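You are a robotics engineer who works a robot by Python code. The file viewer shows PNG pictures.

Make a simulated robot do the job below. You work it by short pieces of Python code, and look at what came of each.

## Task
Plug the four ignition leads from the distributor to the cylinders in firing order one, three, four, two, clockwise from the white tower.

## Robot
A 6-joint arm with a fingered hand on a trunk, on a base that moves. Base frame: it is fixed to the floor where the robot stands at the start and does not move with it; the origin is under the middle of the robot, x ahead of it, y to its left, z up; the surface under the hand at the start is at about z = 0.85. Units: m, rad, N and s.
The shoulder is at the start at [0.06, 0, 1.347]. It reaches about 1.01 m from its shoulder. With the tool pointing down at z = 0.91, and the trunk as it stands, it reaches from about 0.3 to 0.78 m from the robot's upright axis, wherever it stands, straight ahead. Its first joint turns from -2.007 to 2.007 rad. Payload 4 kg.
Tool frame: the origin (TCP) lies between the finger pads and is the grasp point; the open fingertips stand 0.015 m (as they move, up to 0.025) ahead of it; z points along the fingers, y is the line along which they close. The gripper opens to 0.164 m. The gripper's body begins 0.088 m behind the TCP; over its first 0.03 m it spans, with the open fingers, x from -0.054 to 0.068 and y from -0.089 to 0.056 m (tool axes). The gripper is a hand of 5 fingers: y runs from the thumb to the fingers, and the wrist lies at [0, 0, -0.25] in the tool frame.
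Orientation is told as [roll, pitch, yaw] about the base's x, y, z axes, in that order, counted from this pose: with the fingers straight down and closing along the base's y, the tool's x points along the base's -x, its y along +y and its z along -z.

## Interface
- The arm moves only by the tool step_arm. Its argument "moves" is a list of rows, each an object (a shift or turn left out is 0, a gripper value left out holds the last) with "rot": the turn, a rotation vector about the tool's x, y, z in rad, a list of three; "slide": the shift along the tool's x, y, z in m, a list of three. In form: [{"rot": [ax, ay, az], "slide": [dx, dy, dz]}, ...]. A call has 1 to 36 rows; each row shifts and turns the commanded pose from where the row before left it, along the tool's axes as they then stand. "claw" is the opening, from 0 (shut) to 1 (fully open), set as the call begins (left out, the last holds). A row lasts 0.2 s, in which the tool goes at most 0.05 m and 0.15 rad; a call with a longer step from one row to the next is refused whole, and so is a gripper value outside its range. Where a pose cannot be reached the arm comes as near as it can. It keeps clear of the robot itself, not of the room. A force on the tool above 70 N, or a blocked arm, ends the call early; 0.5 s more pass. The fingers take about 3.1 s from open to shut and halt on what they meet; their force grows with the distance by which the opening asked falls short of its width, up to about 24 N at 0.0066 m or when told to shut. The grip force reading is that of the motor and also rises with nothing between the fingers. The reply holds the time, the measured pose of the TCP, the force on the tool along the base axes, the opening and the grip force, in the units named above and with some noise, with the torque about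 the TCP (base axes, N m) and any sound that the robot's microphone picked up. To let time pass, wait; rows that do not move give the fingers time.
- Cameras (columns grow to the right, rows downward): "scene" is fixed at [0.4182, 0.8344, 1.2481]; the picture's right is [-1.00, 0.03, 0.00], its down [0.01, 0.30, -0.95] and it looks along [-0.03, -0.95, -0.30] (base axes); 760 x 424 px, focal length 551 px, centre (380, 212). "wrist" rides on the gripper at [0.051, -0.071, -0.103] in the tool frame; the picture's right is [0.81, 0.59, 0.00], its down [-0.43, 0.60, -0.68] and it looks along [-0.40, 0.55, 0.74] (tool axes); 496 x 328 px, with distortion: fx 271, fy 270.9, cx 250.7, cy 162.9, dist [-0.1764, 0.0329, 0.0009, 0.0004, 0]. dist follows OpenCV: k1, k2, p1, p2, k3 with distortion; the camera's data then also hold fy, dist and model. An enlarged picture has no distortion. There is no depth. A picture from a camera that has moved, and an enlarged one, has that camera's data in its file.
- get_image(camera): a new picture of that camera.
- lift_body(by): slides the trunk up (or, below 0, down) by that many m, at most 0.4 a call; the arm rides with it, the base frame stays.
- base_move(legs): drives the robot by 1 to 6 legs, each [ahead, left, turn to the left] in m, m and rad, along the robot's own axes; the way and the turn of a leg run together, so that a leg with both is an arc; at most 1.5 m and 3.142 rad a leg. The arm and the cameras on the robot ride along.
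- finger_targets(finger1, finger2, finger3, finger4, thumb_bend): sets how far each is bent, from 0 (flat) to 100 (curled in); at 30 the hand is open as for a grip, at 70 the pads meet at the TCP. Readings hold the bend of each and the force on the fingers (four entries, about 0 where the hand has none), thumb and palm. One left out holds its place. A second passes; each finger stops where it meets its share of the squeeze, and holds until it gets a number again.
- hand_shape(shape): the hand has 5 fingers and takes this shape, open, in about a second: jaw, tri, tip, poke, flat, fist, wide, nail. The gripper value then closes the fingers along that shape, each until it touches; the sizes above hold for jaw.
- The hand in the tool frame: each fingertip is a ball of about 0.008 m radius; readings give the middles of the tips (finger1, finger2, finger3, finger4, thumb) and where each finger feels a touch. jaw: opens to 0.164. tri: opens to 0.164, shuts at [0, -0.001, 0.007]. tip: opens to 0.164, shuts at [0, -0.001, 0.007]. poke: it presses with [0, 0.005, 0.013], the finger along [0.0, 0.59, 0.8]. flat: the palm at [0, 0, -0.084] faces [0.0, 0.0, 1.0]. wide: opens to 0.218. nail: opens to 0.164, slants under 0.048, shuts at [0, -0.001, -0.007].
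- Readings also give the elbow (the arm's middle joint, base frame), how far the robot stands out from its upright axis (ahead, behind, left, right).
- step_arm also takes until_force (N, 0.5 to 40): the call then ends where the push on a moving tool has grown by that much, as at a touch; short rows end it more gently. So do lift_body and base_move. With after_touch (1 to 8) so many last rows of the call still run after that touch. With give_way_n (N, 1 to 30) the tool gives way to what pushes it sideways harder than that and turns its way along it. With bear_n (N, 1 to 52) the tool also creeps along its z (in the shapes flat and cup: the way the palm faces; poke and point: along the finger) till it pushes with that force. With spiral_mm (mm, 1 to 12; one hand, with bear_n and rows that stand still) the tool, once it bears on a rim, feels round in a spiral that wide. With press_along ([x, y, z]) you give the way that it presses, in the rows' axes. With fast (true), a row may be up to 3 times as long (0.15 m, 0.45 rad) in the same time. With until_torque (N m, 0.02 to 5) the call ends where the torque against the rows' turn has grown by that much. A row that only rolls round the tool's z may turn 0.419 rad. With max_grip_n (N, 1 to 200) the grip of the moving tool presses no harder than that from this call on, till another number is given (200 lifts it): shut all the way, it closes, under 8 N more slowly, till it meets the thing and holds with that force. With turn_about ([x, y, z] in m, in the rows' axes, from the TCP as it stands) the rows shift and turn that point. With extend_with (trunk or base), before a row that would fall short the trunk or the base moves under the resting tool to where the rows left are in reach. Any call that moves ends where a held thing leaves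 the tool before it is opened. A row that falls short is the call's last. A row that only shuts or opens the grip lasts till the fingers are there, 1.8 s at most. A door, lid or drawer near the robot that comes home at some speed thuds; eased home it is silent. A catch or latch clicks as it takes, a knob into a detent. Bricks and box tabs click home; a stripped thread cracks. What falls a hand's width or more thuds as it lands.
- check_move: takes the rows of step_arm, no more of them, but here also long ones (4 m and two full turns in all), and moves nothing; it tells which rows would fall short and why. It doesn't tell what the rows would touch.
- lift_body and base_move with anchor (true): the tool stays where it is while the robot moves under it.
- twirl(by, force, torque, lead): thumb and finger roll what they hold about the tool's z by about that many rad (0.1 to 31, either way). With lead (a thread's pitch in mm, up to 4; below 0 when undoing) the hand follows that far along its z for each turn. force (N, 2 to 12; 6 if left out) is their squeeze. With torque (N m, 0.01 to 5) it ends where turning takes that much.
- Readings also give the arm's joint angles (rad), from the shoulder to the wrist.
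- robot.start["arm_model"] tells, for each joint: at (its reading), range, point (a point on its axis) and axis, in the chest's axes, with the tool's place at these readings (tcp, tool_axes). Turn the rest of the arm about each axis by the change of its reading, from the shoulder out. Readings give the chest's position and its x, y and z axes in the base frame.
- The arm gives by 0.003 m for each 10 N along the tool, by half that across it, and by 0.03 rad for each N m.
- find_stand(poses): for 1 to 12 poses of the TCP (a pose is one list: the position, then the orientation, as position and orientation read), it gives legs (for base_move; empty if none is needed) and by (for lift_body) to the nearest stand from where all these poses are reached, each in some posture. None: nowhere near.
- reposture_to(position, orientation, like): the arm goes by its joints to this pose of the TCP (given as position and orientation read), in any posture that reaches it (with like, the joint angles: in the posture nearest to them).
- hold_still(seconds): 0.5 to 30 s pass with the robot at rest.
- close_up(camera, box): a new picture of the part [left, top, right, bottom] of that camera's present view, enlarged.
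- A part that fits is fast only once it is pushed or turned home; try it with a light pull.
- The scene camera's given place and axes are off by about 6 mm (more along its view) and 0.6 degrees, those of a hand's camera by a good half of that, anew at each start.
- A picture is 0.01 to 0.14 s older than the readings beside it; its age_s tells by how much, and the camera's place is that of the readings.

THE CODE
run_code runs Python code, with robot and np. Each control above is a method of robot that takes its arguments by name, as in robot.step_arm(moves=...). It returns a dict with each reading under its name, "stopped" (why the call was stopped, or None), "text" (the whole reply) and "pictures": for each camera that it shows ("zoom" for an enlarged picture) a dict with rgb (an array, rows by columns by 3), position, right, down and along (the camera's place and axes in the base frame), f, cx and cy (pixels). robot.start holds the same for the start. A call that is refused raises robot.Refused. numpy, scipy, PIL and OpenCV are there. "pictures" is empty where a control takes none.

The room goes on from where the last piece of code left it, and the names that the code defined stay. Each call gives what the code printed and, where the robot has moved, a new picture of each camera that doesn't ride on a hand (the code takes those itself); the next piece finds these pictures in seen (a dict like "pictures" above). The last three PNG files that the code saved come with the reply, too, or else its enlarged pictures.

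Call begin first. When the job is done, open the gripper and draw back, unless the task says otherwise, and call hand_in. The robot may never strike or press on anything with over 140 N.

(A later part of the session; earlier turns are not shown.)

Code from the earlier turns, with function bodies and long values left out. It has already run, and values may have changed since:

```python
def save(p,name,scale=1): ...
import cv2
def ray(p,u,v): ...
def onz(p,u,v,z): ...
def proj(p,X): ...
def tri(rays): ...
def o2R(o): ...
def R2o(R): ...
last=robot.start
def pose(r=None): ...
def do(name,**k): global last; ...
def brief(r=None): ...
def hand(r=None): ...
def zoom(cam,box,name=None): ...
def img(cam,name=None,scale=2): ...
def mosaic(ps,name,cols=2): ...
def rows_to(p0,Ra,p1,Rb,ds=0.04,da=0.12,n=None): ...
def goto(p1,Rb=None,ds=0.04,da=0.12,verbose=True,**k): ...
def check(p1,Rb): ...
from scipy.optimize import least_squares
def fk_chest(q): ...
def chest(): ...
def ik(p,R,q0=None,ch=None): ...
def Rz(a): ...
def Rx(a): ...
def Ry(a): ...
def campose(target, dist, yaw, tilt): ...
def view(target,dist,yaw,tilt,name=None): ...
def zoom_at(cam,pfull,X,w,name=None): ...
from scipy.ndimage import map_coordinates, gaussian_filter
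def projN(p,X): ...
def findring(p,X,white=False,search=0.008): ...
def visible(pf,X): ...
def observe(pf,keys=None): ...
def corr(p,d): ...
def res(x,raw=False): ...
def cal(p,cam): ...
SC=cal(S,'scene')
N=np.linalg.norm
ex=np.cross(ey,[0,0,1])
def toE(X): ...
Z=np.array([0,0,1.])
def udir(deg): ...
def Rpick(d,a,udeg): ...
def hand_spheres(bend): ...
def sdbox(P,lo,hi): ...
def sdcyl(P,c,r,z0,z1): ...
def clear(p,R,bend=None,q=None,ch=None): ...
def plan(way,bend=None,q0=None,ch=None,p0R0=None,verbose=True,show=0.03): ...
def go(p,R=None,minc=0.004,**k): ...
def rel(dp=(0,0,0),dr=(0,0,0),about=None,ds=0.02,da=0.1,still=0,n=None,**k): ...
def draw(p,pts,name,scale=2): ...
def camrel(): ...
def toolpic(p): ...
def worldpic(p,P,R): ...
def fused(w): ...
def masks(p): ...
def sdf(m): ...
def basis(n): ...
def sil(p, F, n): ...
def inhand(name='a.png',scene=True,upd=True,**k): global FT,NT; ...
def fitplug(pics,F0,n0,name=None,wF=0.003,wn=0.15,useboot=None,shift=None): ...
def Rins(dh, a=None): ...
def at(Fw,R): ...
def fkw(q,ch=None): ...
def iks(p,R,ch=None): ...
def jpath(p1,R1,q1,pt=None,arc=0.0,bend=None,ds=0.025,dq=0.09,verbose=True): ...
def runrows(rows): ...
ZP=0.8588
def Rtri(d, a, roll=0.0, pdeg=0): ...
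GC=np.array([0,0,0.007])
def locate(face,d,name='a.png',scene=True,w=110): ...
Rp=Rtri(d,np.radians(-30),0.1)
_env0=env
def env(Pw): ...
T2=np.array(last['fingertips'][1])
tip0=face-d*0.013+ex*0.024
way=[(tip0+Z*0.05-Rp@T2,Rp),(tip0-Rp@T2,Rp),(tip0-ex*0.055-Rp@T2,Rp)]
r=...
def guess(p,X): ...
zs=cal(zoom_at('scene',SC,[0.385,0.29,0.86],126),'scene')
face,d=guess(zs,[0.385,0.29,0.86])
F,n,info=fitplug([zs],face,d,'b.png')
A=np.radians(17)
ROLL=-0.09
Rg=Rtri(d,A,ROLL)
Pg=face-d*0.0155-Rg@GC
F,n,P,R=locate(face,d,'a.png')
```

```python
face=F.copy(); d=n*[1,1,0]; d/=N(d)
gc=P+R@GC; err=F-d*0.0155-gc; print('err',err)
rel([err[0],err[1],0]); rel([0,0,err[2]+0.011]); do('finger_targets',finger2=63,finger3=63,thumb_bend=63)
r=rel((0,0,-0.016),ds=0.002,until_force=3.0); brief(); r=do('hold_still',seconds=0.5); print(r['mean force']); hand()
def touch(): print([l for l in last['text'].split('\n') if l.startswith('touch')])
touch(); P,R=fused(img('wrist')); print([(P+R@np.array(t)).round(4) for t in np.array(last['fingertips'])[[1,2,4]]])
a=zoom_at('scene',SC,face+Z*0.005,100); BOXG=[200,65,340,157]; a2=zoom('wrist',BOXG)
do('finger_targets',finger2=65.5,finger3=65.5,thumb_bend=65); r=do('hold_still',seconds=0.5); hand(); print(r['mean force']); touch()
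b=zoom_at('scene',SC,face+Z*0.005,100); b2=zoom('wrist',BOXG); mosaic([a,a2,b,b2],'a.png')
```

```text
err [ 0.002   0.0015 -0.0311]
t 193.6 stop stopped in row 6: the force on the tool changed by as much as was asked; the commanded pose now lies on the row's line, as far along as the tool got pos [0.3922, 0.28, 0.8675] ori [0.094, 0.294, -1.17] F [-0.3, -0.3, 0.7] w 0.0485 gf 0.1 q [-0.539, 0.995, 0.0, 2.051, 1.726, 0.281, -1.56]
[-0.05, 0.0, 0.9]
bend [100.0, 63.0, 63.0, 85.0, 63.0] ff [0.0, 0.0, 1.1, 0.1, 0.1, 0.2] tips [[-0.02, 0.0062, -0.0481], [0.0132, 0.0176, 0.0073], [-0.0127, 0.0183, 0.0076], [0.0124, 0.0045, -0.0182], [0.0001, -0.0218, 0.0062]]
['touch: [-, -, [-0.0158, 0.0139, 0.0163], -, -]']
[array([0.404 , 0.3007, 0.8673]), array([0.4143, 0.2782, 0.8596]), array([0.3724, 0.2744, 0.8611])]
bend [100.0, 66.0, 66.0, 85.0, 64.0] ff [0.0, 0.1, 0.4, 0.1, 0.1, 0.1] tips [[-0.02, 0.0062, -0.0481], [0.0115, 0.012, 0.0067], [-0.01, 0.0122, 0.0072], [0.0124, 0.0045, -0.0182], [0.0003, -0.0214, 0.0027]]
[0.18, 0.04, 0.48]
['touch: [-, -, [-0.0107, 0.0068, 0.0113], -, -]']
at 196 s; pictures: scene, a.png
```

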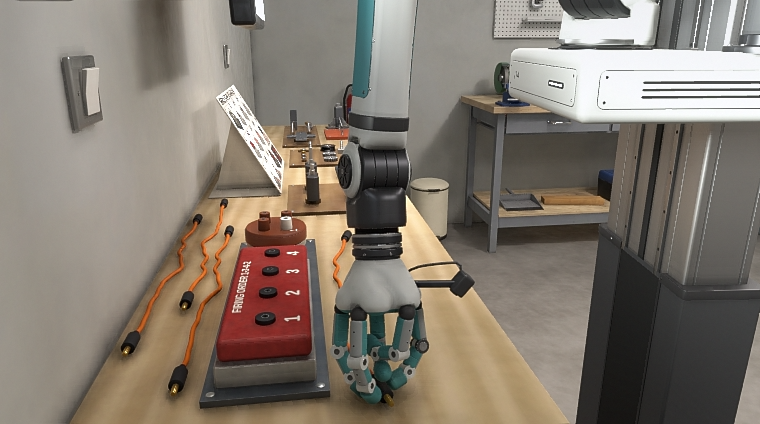

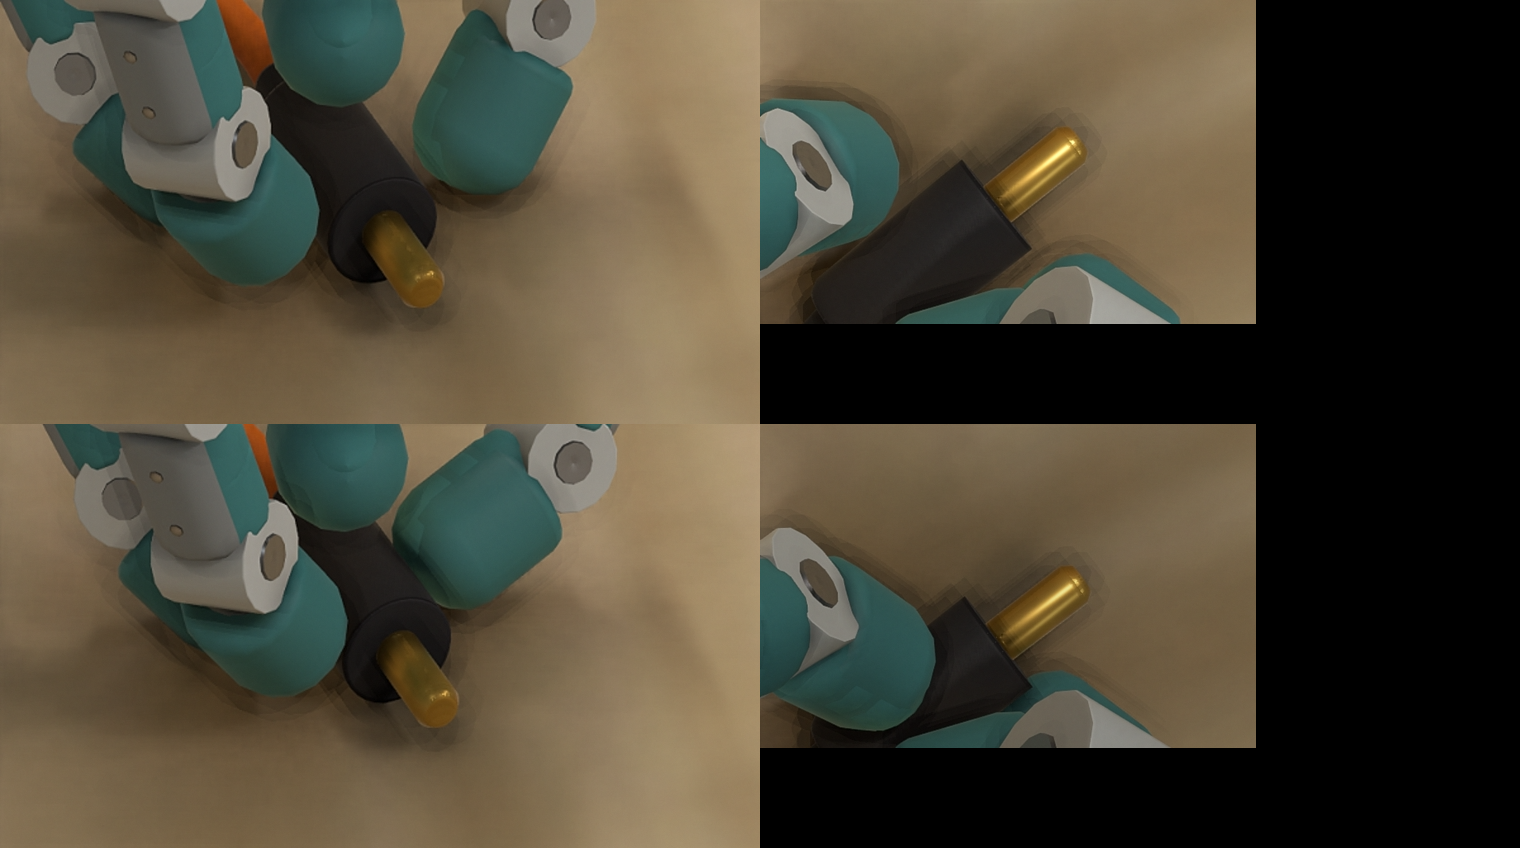

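```python
do('finger_targets',finger2=61,finger3=61,thumb_bend=61); do('hold_still',seconds=0.5); hand()
rel([0,0,0.05],ds=0.01)
ps=[]
def tz(): return np.array(zoom_at('scene',SC,np.array(last['position'])+[0,0,0.025],170)['rgb'])[:,160:600]
for b in [61,63,64,65,66,68,70,72]:
    do('finger_targets',thumb_bend=b); do('hold_still',seconds=0.5); print(b,last['bend'],last['fingertips'][4],last['fingertips'][3],last['fingertips'][0])
    if b in(63,65,68,72): ps.append(tz())
do('finger_targets',thumb_bend=61); do('hold_still',seconds=0.5)
do('finger_targets',finger2=65.5,finger3=65.5,thumb_bend=65); do('hold_still',seconds=0.5); hand(); ps.append(tz())
do('finger_targets',thumb_bend=70); do('hold_still',seconds=0.5); hand(); ps.append(tz())
mosaic(ps,'a.png',3)
```

```text
bend [100.0, 61.0, 61.0, 85.0, 61.0] ff [0.0, 0.0, 0.4, 0.0, 0.0, 0.0] tips [[-0.02, 0.0062, -0.0481], [0.0154, 0.022, 0.0069], [-0.0175, 0.0209, 0.0062], [0.0124, 0.0045, -0.0182], [0.0005, -0.0253, 0.0063]]
61 [100.0, 61.0, 61.0, 85.0, 61.0] [-0.001, -0.0254, 0.0073] [0.0124, 0.0045, -0.0182] [-0.02, 0.0062, -0.0481]
63 [100.0, 61.0, 61.0, 85.0, 63.0] [0.0001, -0.0232, 0.0065] [0.0124, 0.0045, -0.0182] [-0.02, 0.0062, -0.0481]
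64 [100.0, 61.0, 61.0, 85.0, 64.0] [0.0002, -0.0212, 0.0072] [0.0124, 0.0045, -0.0182] [-0.02, 0.0062, -0.0481]
65 [100.0, 61.0, 61.0, 85.0, 65.0] [0.0005, -0.0192, 0.007] [0.0124, 0.0045, -0.0182] [-0.02, 0.0062, -0.0481]
66 [100.0, 61.0, 61.0, 85.0, 67.0] [-0.0002, -0.0162, 0.0077] [0.0124, 0.0045, -0.0182] [-0.02, 0.0062, -0.0481]
68 [100.0, 61.0, 61.0, 85.0, 68.0] [0.0, -0.0117, 0.0071] [0.0124, 0.0045, -0.0182] [-0.02, 0.0062, -0.0481]
70 [100.0, 61.0, 61.0, 85.0, 70.0] [-0.0005, -0.0073, 0.0073] [0.0124, 0.0045, -0.0182] [-0.02, 0.0062, -0.0481]
72 [100.0, 61.0, 61.0, 85.0, 71.0] [0.0002, -0.0043, 0.0051] [0.0124, 0.0045, -0.0182] [-0.02, 0.0062, -0.0481]
bend [100.0, 65.0, 65.0, 85.0, 66.0] ff [0.1, 0.0, 0.1, 0.1, 0.0, 0.2] tips [[-0.02, 0.0062, -0.0481], [0.0109, 0.0149, 0.0067], [-0.0112, 0.0157, 0.0072], [0.0124, 0.0045, -0.0182], [0.0007, -0.0157, 0.0051]]
bend [100.0, 65.0, 65.0, 85.0, 73.0] ff [0.0, 0.1, 0.0, 0.0, 0.0, 0.1] tips [[-0.02, 0.0062, -0.0481], [0.0109, 0.0149, 0.0067], [-0.0112, 0.0157, 0.0072], [0.0124, 0.0045, -0.0182], [-0.0001, -0.0046, 0.0045]]
at 216 s; pictures: scene, a.png
```

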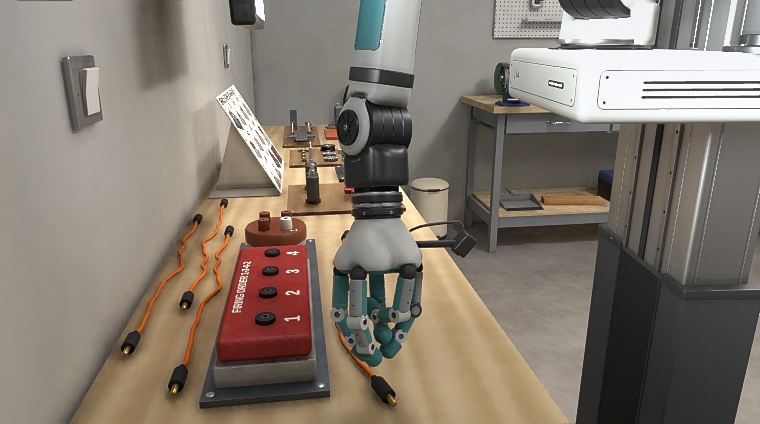

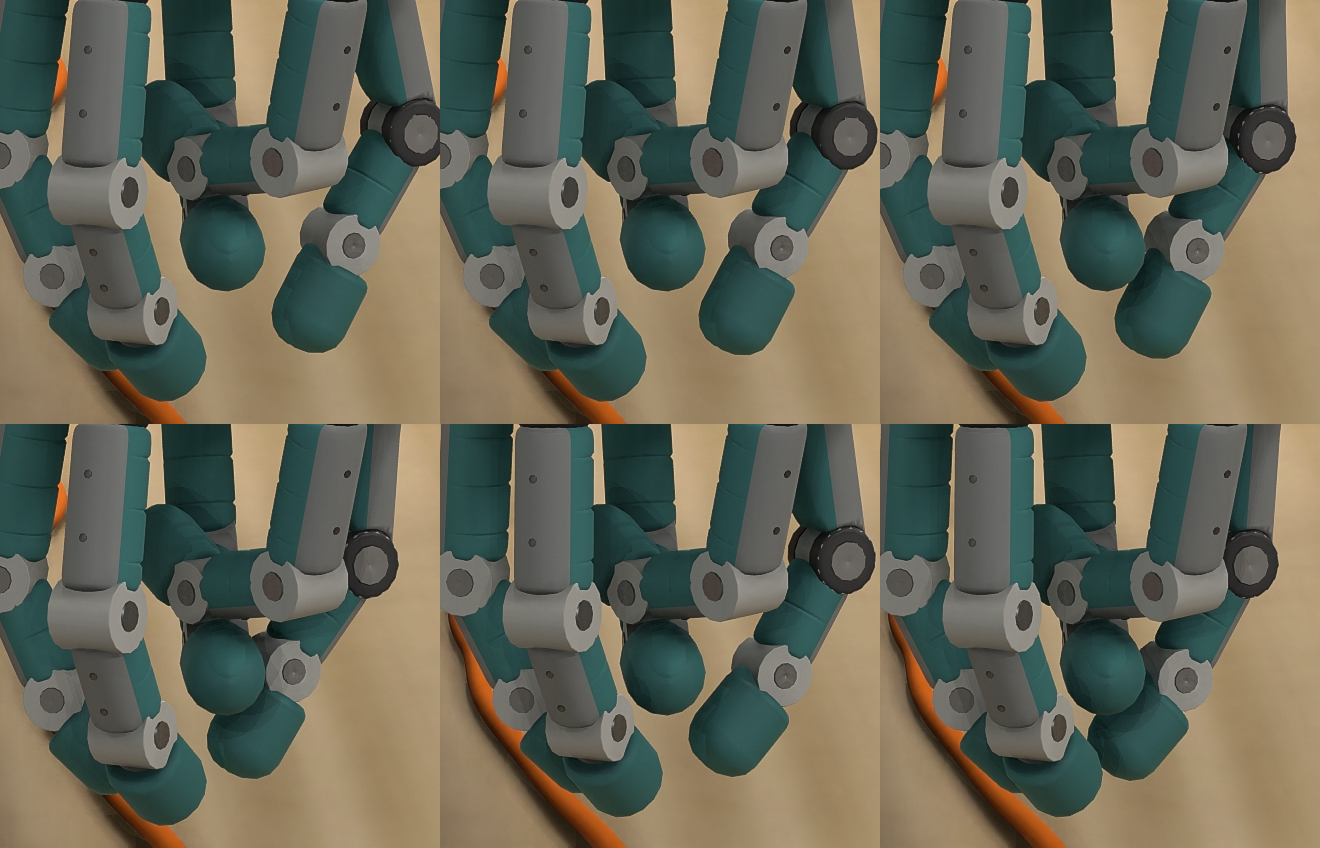

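```python
do('finger_targets',finger2=60,finger3=60,thumb_bend=58); do('finger_targets',thumb_bend=63); do('hold_still',seconds=0.5); hand()
rel([0,0,-0.02]); do('hold_still',seconds=0.5)
F,n,P,R=locate(face,d,'b.png')
face=F.copy(); d=n*[1,1,0]; d/=N(d)
gc=P+R@GC; err=F-d*0.0155-gc; print('err',err)
rel([err[0],err[1],0]); rel([0,0,err[2]+0.011]); do('finger_targets',finger2=63,finger3=63)
r=rel((0,0,-0.016),ds=0.002,until_force=3.0); brief(); r=do('hold_still',seconds=0.5); print(r['mean force']); hand(); touch()
do('finger_targets',thumb_bend=65.5); r=do('hold_still',seconds=0.5); hand(); touch()
a=zoom_at('scene',SC,face+Z*0.005,100); a2=zoom('wrist',BOXG)
do('finger_targets',finger2=72,finger3=72); r=do('hold_still',seconds=0.5); hand(); print(r['mean force']); touch()
b=zoom_at('scene',SC,face+Z*0.005,100); b2=zoom('wrist',BOXG); mosaic([a,a2,b,b2],'a.png')
```

```text
bend [100.0, 60.0, 60.0, 85.0, 63.0] ff [0.0, 0.0, 0.0, 0.0, 0.0, 0.0] tips [[-0.02, 0.0062, -0.0481], [0.0174, 0.0238, 0.0072], [-0.0169, 0.0233, 0.0072], [0.0124, 0.0045, -0.0182], [0.0, -0.0236, 0.0071]]
face [0.3866 0.2939 0.8551] n [-0.4017  0.9158 -0.0015] E [-0.1397  0.2028  0.8551] [(23, 22), (23, 35)] 0.145 [ 0.     -0.      0.001  -0.0034]
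err [ 0.0011 -0.0029 -0.0369]
t 223.0 stop stopped in row 4: the force on the tool changed by as much as was asked; the commanded pose now lies on the row's line, as far along as the tool got pos [0.3946, 0.2777, 0.8683] ori [0.093, 0.294, -1.168] F [-1.1, 0.4, 0.9] w 0.0476 gf 0.3 q [-0.532, 0.995, 0.0, 2.054, 1.726, 0.283, -1.569]
[-0.19, 0.24, 0.15]
bend [100.0, 63.0, 63.0, 85.0, 63.0] ff [0.0, 0.1, 0.1, 0.0, 0.2, 0.0] tips [[-0.02, 0.0062, -0.0481], [0.0128, 0.0178, 0.0073], [-0.0136, 0.0175, 0.0064], [0.0124, 0.0045, -0.0182], [0.0009, -0.0225, 0.0066]]
[]
bend [100.0, 63.0, 63.0, 85.0, 65.0] ff [0.1, 0.0, 0.0, 0.0, 0.0, 0.0] tips [[-0.02, 0.0062, -0.0481], [0.0128, 0.0178, 0.0073], [-0.0136, 0.0175, 0.0064], [0.0124, 0.0045, -0.0182], [-0.0003, -0.0179, 0.0068]]
[]
bend [100.0, 68.0, 67.0, 85.0, 70.0] ff [0.0, 7.9, 8.6, 0.1, 10.0, 0.1] tips [[-0.02, 0.0062, -0.0481], [0.0061, 0.0098, 0.008], [-0.0063, 0.0102, 0.0092], [0.0124, 0.0045, -0.0182], [-0.0004, -0.0176, 0.005]]
[0.04, -0.09, 3.05]
['touch: [-, [0.0033, 0.0052, 0.008], [-0.0062, 0.0075, 0.0122], -, [-0.0003, -0.0123, 0.0052]]']
at 227 s; pictures: scene, b.png, a.png
```

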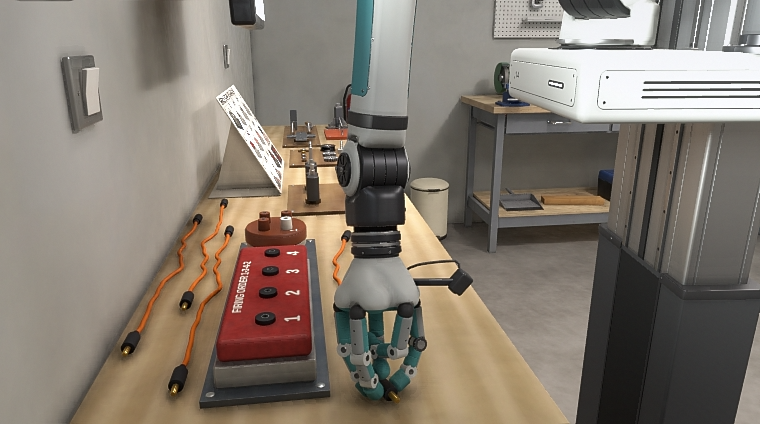

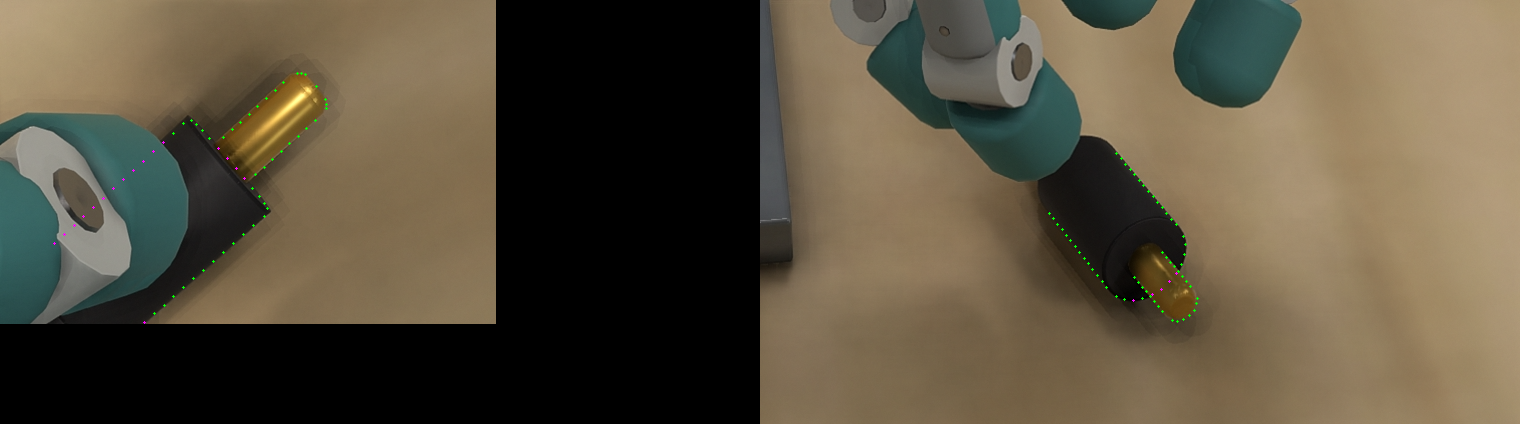

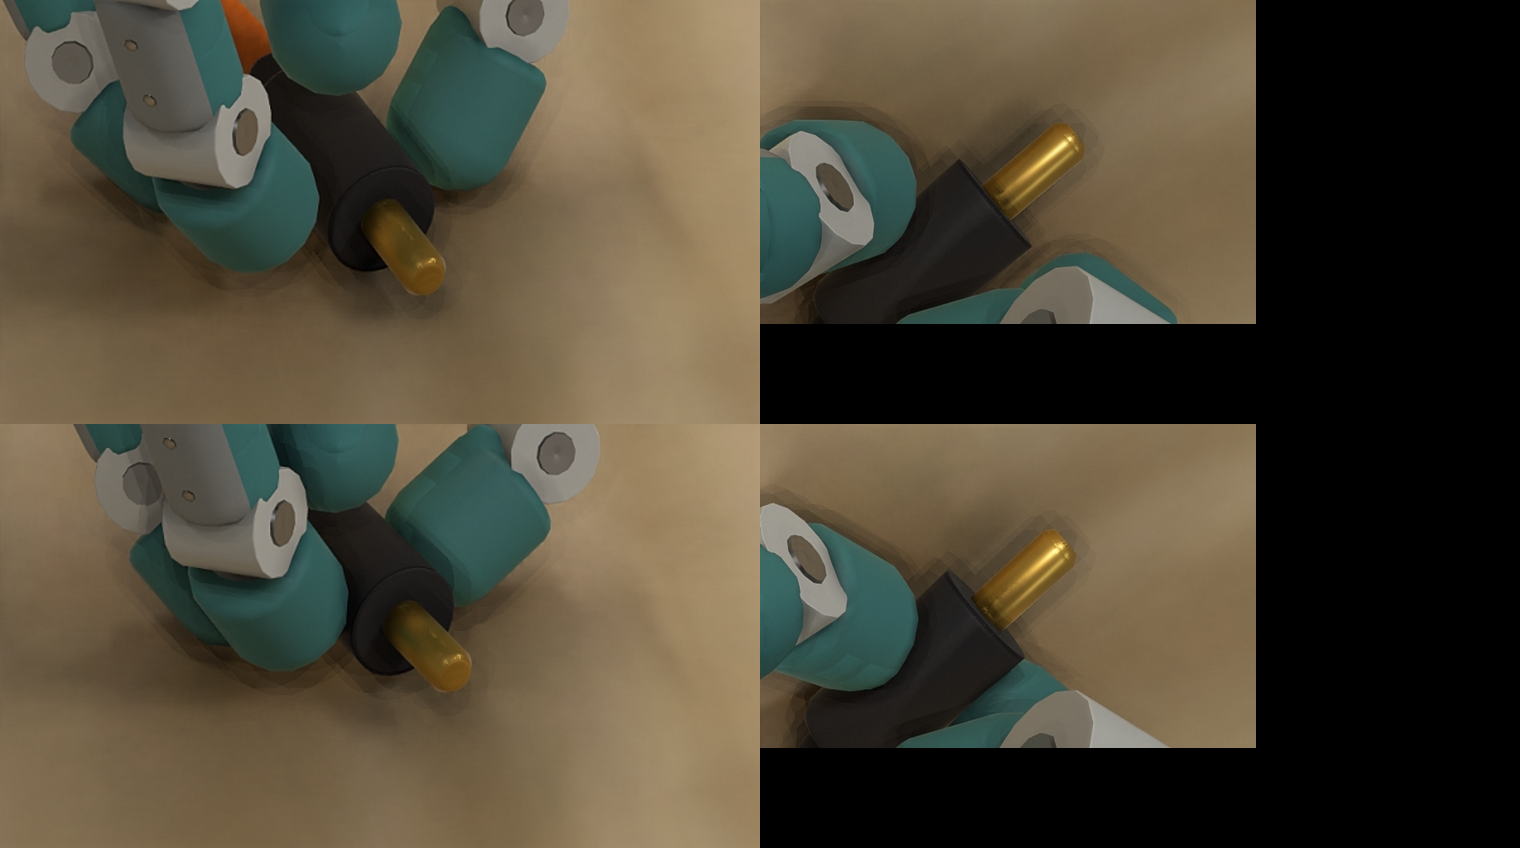

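```python
rel((0,0,0.015),ds=0.003,still=2); brief(); hand(); touch()
NT=np.array([np.cos(A),0,np.sin(A)]); FT=np.array([0,-0.004,0.008])+NT*0.0155
BOXP=[205,60,345,152]
def inhand(name='a.png',scene=True,upd=True,**k):
    global FT,NT
    zw=zoom('wrist',BOXP); P,R=fused(zw); pics=[worldpic(zw,P,R)]
    if scene: pics.append(cal(zoom_at('scene',SC,P+R@FT,126),'scene'))
    F,n,info=fitplug(pics,P+R@FT,R@NT,name,**k)
    Ft,nt=R.T@(F-P),R.T@n
    print('face',F,'n',n,'| tool',Ft,'phi',round(np.degrees(np.arcsin(nt[2])),1),'az',round(np.degrees(np.arctan2(nt[1],nt[0])),1),info['used'],info['rms'],info['shift'][2:])
    if upd and info['used'][0][0]>10: FT,NT=Ft,nt
    return F,n,P,R,info
_=inhand('a.png')
rel((0,-0.02,0.04),ds=0.006,still=2); brief(); hand(); touch()
_=inhand('b.png')
```

```text
t 228.4 stop None pos [0.3932, 0.2785, 0.8838] ori [0.093, 0.294, -1.168] F [-0.6, 0.5, -1.3] w 0.045 gf 10.8 q [-0.534, 0.951, 0.0, 2.08, 1.669, 0.281, -1.506]
bend [100.0, 68.0, 66.0, 85.0, 70.0] ff [0.0, 8.0, 4.3, 0.0, 9.5, 0.0] tips [[-0.02, 0.0062, -0.0481], [0.0066, 0.0101, 0.0077], [-0.0082, 0.0109, 0.0087], [0.0124, 0.0045, -0.0182], [-0.0004, -0.0167, 0.0044]]
['touch: [-, [0.0045, 0.0057, 0.0078], [-0.0066, 0.0067, 0.0087], -, [0.0007, -0.0117, 0.0051]]']
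face [0.3853 0.2931 0.8719] n [-0.4204  0.9042  0.0752] | tool [ 0.0126 -0.0031  0.0161] phi 12.4 az -3.1 [(23, 11), (23, 13)] 0.178 [ 0.0021 -0.0036]
t 230.6 stop None pos [0.3933, 0.2585, 0.9234] ori [0.093, 0.294, -1.168] F [0.5, 0.2, -1.8] w 0.0448 gf 10.9 q [-0.487, 0.827, 0.0, 2.168, 1.501, 0.286, -1.379]
bend [100.0, 68.0, 66.0, 85.0, 70.0] ff [0.1, 8.0, 4.3, 0.1, 9.3, 0.0] tips [[-0.02, 0.0062, -0.0481], [0.0066, 0.0101, 0.0077], [-0.0082, 0.0109, 0.0087], [0.0124, 0.0045, -0.0182], [-0.0004, -0.0167, 0.0044]]
['touch: [-, [0.0045, 0.0059, 0.0073], [-0.0067, 0.0074, 0.0092], -, [-0.0001, -0.0118, 0.0058]]']
face [0.385  0.2733 0.9123] n [-0.4236  0.8996  0.1067] | tool [ 0.0127 -0.0029  0.016 ] phi 10.5 az -3.3 [(23, 11), (20, 14)] 0.174 [ 0.0013 -0.0037]
at 231 s; pictures: scene, a.png, b.png
```

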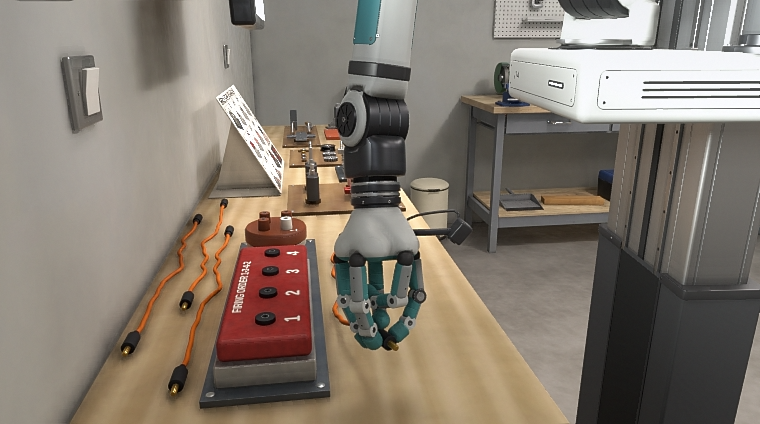

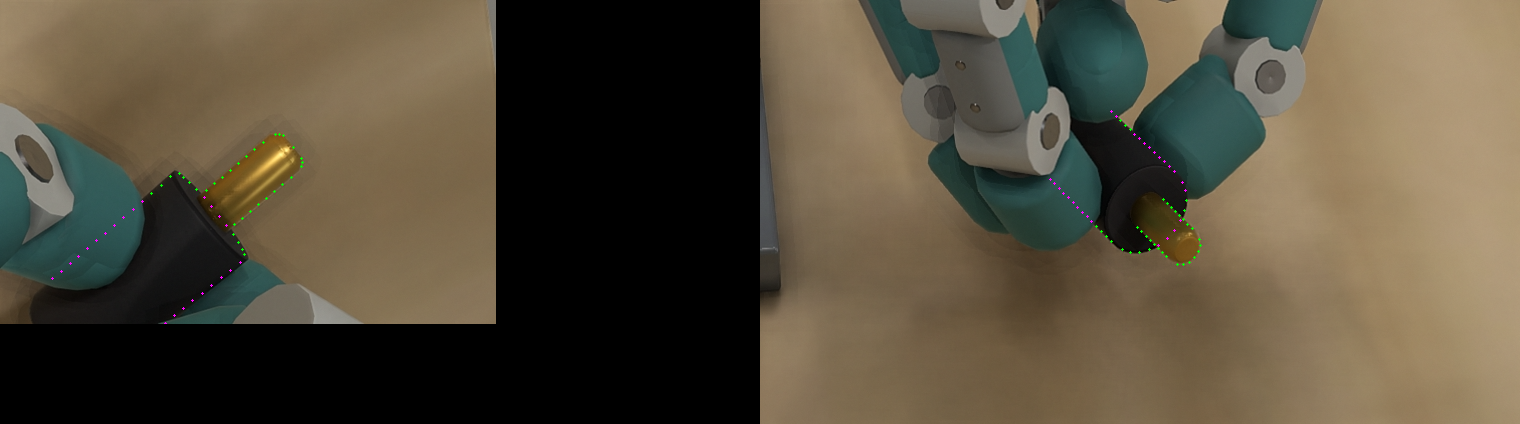

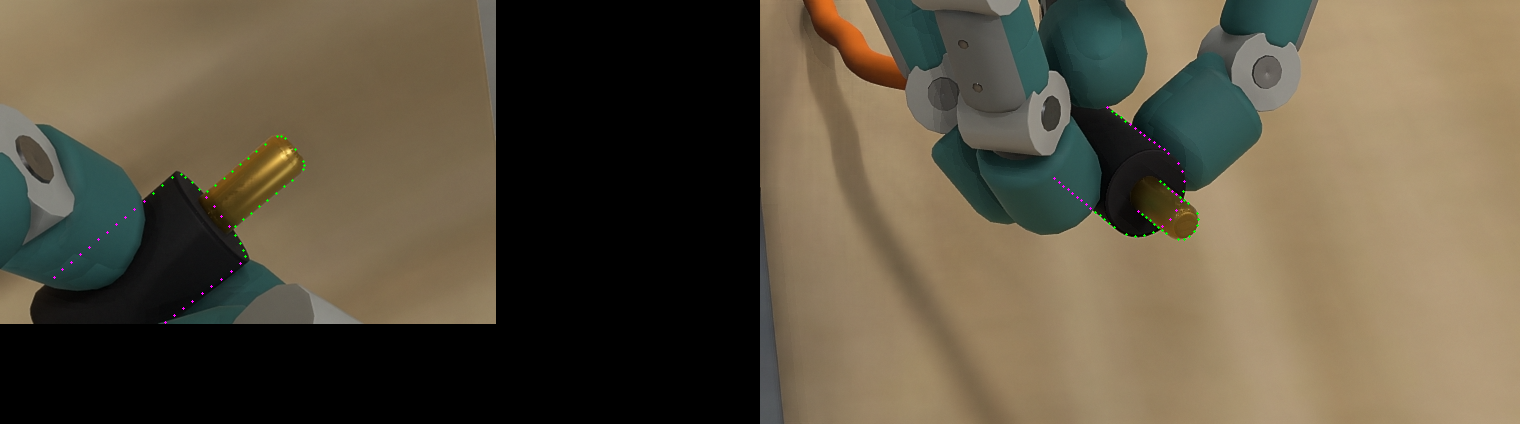

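```python
def fitplug(pics,F0,n0,name=None,wF=0.003,wn=0.15,useboot=None,shift=None,zfix=None):
    data=[]; m=len(pics); shift=shift or [1e-5]+[0.0008]*(m-1)
    for p in pics:
        g,dk,t=masks(p); data.append((p,sdf(g),sdf(dk),sdf(t)))
    a,b=basis(n0)
    def unpack(x):
        n=n0+a*x[3]+b*x[4]; return F0+x[:3]*0.01,n/N(n)
    def samp(I,uv): return map_coordinates(I,[uv[:,1],uv[:,0]],order=1,mode='nearest')
    def Fj(x,F,j): return F+0.01*(x[5+2*j]*pics[j]['right']+x[6+2*j]*pics[j]['down'])
    x=np.zeros(5+4*m)
    for it,th in enumerate([0.006,0.004,0.002,0.001,0.0007,0.0005]):
        F,n=unpack(x); sel=[]
        for j,(p,g,dk,t) in enumerate(data):
            pin,boot=sil(p,Fj(x,F,j),n); k=p['f']/((F-p['position'])@p['along']); Hh,Ww=g.shape; ss=[]
            for pts,I in((pin,g),(boot,dk)):
                uv=projN(p,pts); ok=(uv[:,0]>2)&(uv[:,0]<Ww-3)&(uv[:,1]>2)&(uv[:,1]<Hh-3)&(samp(t,uv)>k*0.0008)&(np.abs(samp(I,uv))<k*th)
                if I is dk: ok&=samp(g,uv)>k*0.0005
                if I is dk and (it==0 or (useboot is not None and not useboot[j])): ok&=False
                ss.append(ok)
            sel.append((ss,k))
        def f(x):
            F,n=unpack(x);o=[]
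            for j,((p,g,dk,t),(ss,k)) in enumerate(zip(data,sel)):
                pin,boot=sil(p,Fj(x,F,j),n); e=x[5+2*m+2*j:][:2]*0.01
                o+=[(samp(g,projN(p,pin))[ss[0]]/k-e[0])/0.0002,(samp(dk,projN(p,boot))[ss[1]]/k-e[1])/0.0002]
            if zfix is not None: o.append([(F[2]-zfix)/0.0005,n[2]/0.05])
            return np.concatenate(o+[x[:3]*0.01/wF,x[3:5]/(wn if it else 0.02),x[5:5+2*m]*0.01/np.repeat(shift,2),x[5+2*m:]*0.01/0.0002])
        s=least_squares(f,x,loss='soft_l1',f_scale=1.0 if it>1 else 5.0); x=s.x
    F,n=unpack(x); ims=[]
    for j,((p,g,dk,t),(ss,k)) in enumerate(zip(data,sel)):
        im=np.asarray(p['rgb']).astype(np.uint8).copy()
        for pts,ok in zip(sil(p,Fj(x,F,j),n),ss):
            for uv,o in zip(projN(p,pts),ok): cv2.circle(im,(int(round(uv[0])),int(round(uv[1]))),1,(0,255,0) if o else (255,0,255),-1)
        ims.append(im)
    if name: mosaic(ims,name)
    return F,n,dict(used=[(int(ss[0].sum()),int(ss[1].sum())) for ss,k in sel],rms=round(float(np.sqrt(np.mean(s.fun**2)))*0.2,3),ims=ims,shift=x[5:5+2*m]*0.01,bias=x[5+2*m:]*10,Fj=[Fj(x,F,j) for j in range(m)])
_=inhand('a.png'); print(_[4]['bias'])
do('hold_still',seconds=10); hand()
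_=inhand('b.png'); print(_[4]['bias'])
```

```text
face [0.3837 0.2727 0.9145] n [-0.4286  0.8987  0.0931] | tool [ 0.0132 -0.004   0.0137] phi 11.3 az -3.6 [(23, 10), (23, 13)] 0.089 [ 0.0003 -0.0012]
[ 0.1369 -0.2133  0.272   0.1256]
bend [100.0, 68.0, 66.0, 85.0, 70.0] ff [0.0, 9.0, 4.8, 0.0, 10.4, 0.0] tips [[-0.02, 0.0062, -0.0481], [0.0051, 0.0109, 0.0078], [-0.0079, 0.0114, 0.0098], [0.0124, 0.0045, -0.0182], [-0.0004, -0.0167, 0.0044]]
face [0.3838 0.2726 0.9148] n [-0.4247  0.898   0.1148] | tool [ 0.0133 -0.0038  0.0133] phi 10.1 az -3.3 [(23, 10), (23, 14)] 0.092 [ 0.0002 -0.0011]
[ 0.1475 -0.2185  0.2906  0.149 ]
at 241 s; pictures: scene, a.png, b.png
```

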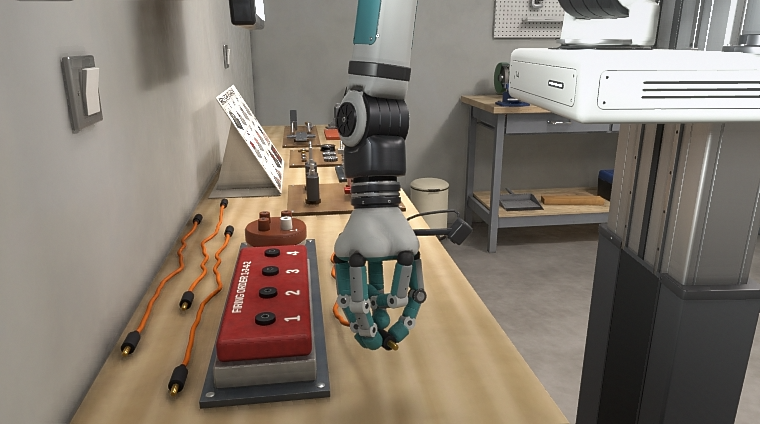

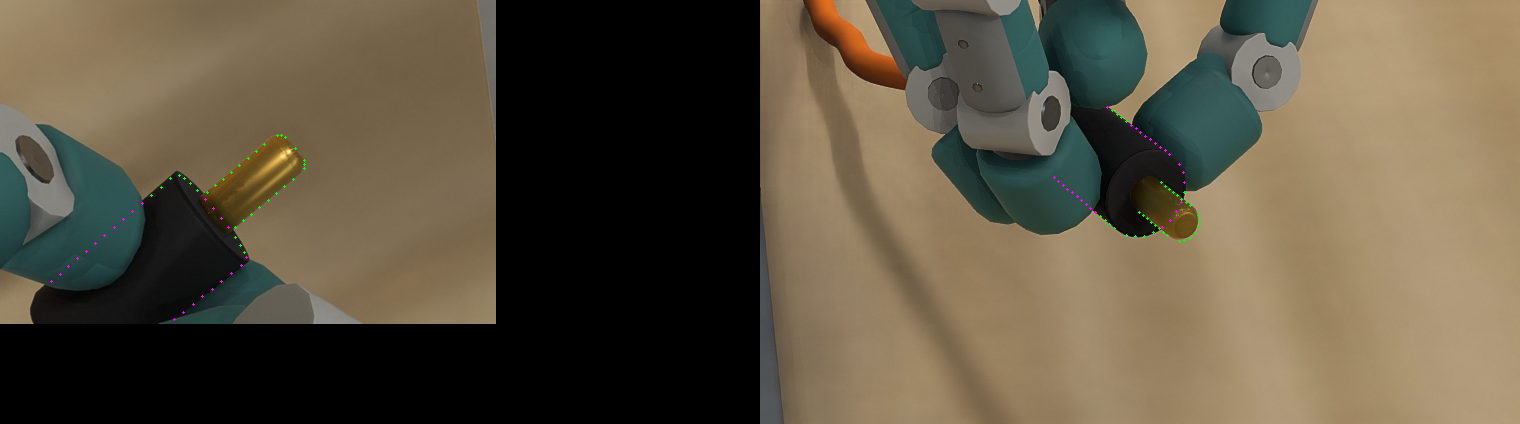

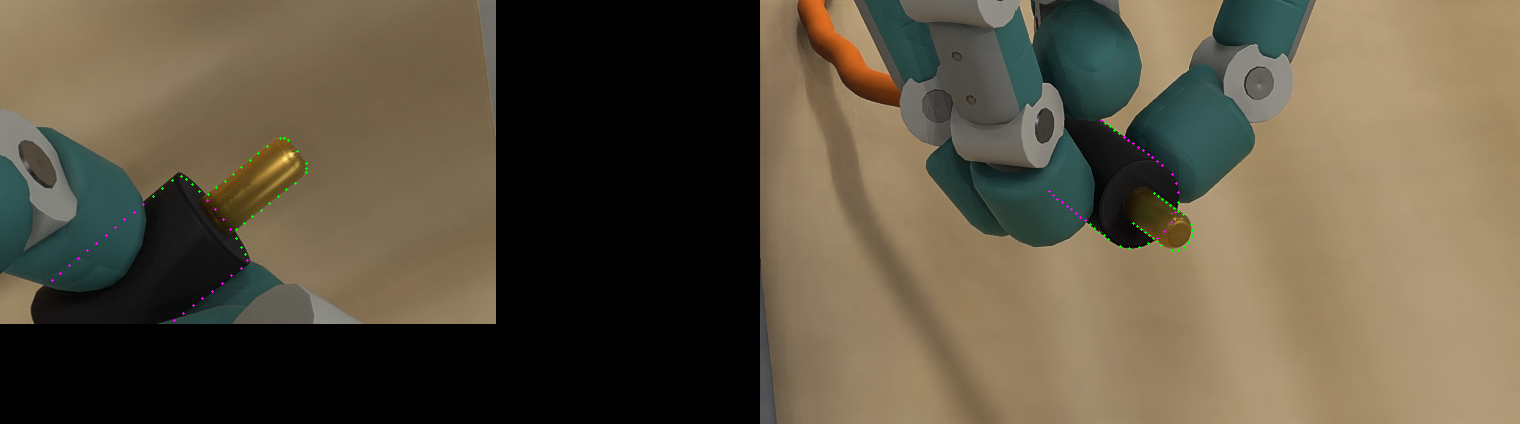

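```python
def locate(face,d,name='a.png',scene=True,w=110,zfix=0.8585):
    wf=img('wrist'); P,R=fused(wf)
    z=zoom_at('wrist',worldpic(wf,P,R),face,w); P,R=fused(z); pics=[worldpic(z,P,R)]
    if scene: pics.append(cal(zoom_at('scene',SC,face,126),'scene'))
    F,n,info=fitplug(pics,face,d,name,wF=0.006,zfix=zfix)
    print('face',F,'n',n,'E',toE(F),info['used'],info['rms'],info['shift'][2:])
    if info['used'][0][0]<12: raise RuntimeError('plug not found')
    return F,n,P,R
def tipsw():
    P,R=fused(img('wrist')); return np.array([P+R@np.array(t) for t in last['fingertips']])
P,R=pose(); print(P+R@FT)
rel([0,0,-0.04],ds=0.01); r=rel((0,0,-0.025),ds=0.002,until_force=2.5); brief()
Fw=pose()[0]+pose()[1]@FT; dw=pose()[1]@NT
do('finger_targets',finger2=60,finger3=60,thumb_bend=60); do('hold_still',seconds=0.5); hand()
rel([0,0,0.035],ds=0.01)
face=Fw.copy(); face[2]=ZP; d=dw*[1,1,0]; d/=N(d)
F,n,P,R=locate(face,d,'a.png')
```

```text
[0.3843 0.2727 0.9142]
t 244.2 stop stopped in row 9: the force on the tool changed by as much as was asked; the commanded pose now lies on the row's line, as far along as the tool got pos [0.3939, 0.2576, 0.87] ori [0.096, 0.295, -1.169] F [-0.1, -0.5, -0.8] w 0.0479 gf 4.3 q [-0.487, 0.984, 0.0, 2.086, 1.751, 0.29, -1.642]
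bend [100.0, 60.0, 60.0, 85.0, 57.0] ff [0.1, 0.0, 0.1, 0.0, 0.0, 0.0] tips [[-0.02, 0.0062, -0.0481], [0.0175, 0.0236, 0.0054], [-0.017, 0.0226, 0.0056], [0.0124, 0.0045, -0.0182], [-0.0001, -0.0334, 0.0053]]
face [0.3792 0.2705 0.8595] n [-0.3262  0.9305 -0.1668] E [-0.1497  0.1804  0.8595] [(23, 26), (2, 13)] 0.256 [-0.007  -0.0024]
at 247 s; pictures: scene, a.png
```

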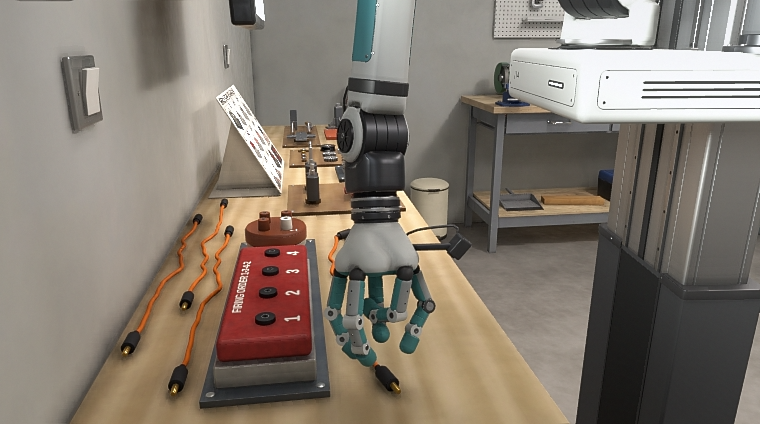

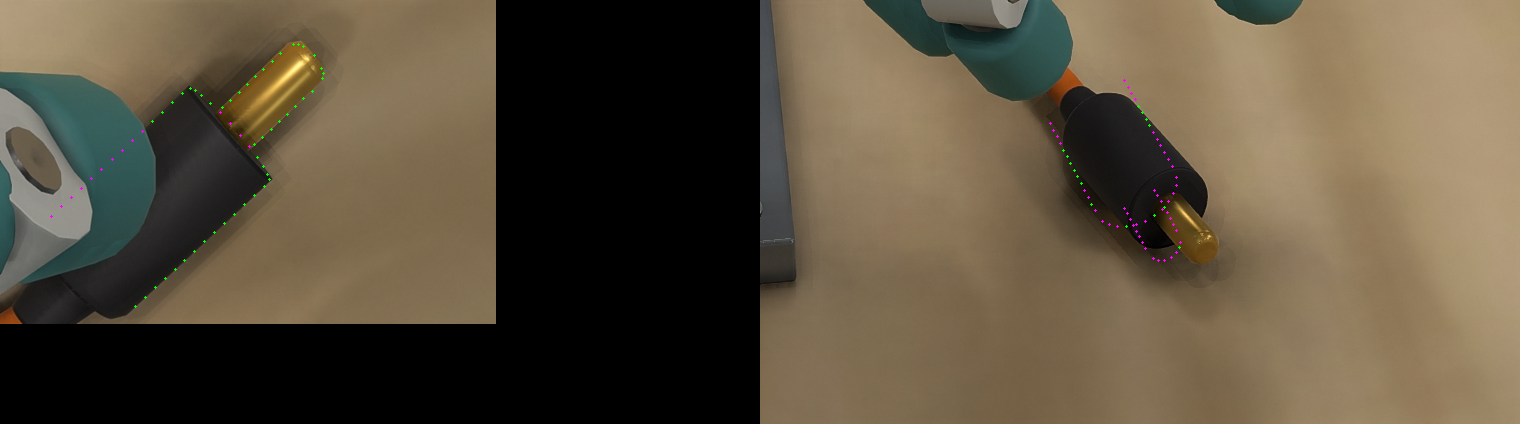

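```python
def pick(F,n,a=26,roll=-0.11,back=0.0195,scene=True,hover=0.03,close=True):
    global FT,NT,A
    A=np.radians(a); face=F.copy(); d=n*[1,1,0]; d/=N(d)
    Rg=Rtri(d,A,roll); Pg=face-d*back-Rg@GC
    go(Pg+Z*hover,Rg,verbose=False); do('finger_targets',thumb_bend=62); do('hold_still',seconds=0.5)
    F,n,P,R=locate(face,d,'a.png',scene=scene)
    face=F.copy(); d=n*[1,1,0]; d/=N(d)
    err=F-d*back-(P+R@GC); dn=R@np.array([np.cos(A),0,np.sin(A)]); dy=np.arctan2(np.cross(dn,d)[2],dn@d); print('err',err,'yaw',round(dy,3))
    rel([err[0],err[1],0],[0,0,dy]); rel([0,0,err[2]+0.013]); do('finger_targets',finger2=63,finger3=63)
    r=rel((0,0,-0.016),ds=0.002,until_force=3.0); r=do('hold_still',seconds=0.5); print(r['mean force'],last['finger forces']); touch(); print(tipsw()[[1,2,4],2])
    do('finger_targets',thumb_bend=65.5)
    a1=zoom_at('scene',SC,face+Z*0.005,100); a2=zoom('wrist',BOXG)
    do('finger_targets',finger2=72,finger3=72); r=do('hold_still',seconds=0.5); hand(); print(r['mean force']); touch()
    b1=zoom_at('scene',SC,face+Z*0.005,100); b2=zoom('wrist',BOXG); mosaic([a1,a2,b1,b2],'b.png')
    NT=np.array([np.cos(A-0.07),0,np.sin(A-0.07)]); FT=np.array([0,-0.0035,0.009])+NT*(back-0.002)
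pick(F,n)
rel((0,0,0.015),ds=0.003,still=2); brief(); hand(); touch()
_=inhand('c.png')
```

```text
face [0.3795 0.271  0.8578] n [-0.4115  0.9114  0.0059] E [-0.1493  0.1808  0.8578] [(23, 25), (23, 32)] 0.1 [-0.0002 -0.0008]
err [ 0.0034  0.0025 -0.031 ] yaw 0.091
[-0.48, 0.89, 3.12] [0.0, 0.0, 3.5, 0.0, 0.0, 0.0]
['touch: [-, -, [-0.0158, 0.0146, 0.0158], -, -]']
[0.872  0.8605 0.861 ]
bend [100.0, 69.0, 66.0, 85.0, 70.0] ff [0.1, 4.6, 6.6, 0.0, 5.0, 0.1] tips [[-0.02, 0.0062, -0.0481], [0.0062, 0.0081, 0.0067], [-0.0074, 0.0115, 0.0083], [0.0124, 0.0045, -0.0182], [0.0002, -0.0182, 0.0051]]
[0.9, -0.23, 3.38]
['touch: [-, [0.004, 0.0027, 0.0089], [-0.0091, 0.0075, 0.0128], -, [-0.0014, -0.0138, 0.0083]]']
t 259.6 stop None pos [0.3885, 0.2514, 0.8828] ori [0.119, 0.451, -1.097] F [-0.4, 0.3, 0.2] w 0.0467 gf 4.8 q [-0.38, 0.986, 0.0, 2.1, 1.637, 0.459, -1.693]
bend [100.0, 70.0, 66.0, 85.0, 64.0] ff [0.0, 3.1, 2.8, 0.0, 3.5, 0.0] tips [[-0.02, 0.0062, -0.0481], [0.0044, 0.0053, 0.0052], [-0.0082, 0.0084, 0.0102], [0.0124, 0.0045, -0.0182], [0.0004, -0.0205, 0.0031]]
['touch: [-, [0.0016, 0.0011, 0.0078], [-0.0057, 0.0027, 0.0083], -, [-0.0013, -0.0155, 0.007]]']
face [0.3732 0.2681 0.8737] n [-0.4496  0.8832  0.1339] | tool [ 0.0147 -0.0083  0.0178] phi 18.1 az -2.0 [(23, 14), (22, 15)] 0.091 [ 0.0003 -0.001 ]
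at 260 s; pictures: scene, a.png, b.png, c.png
```

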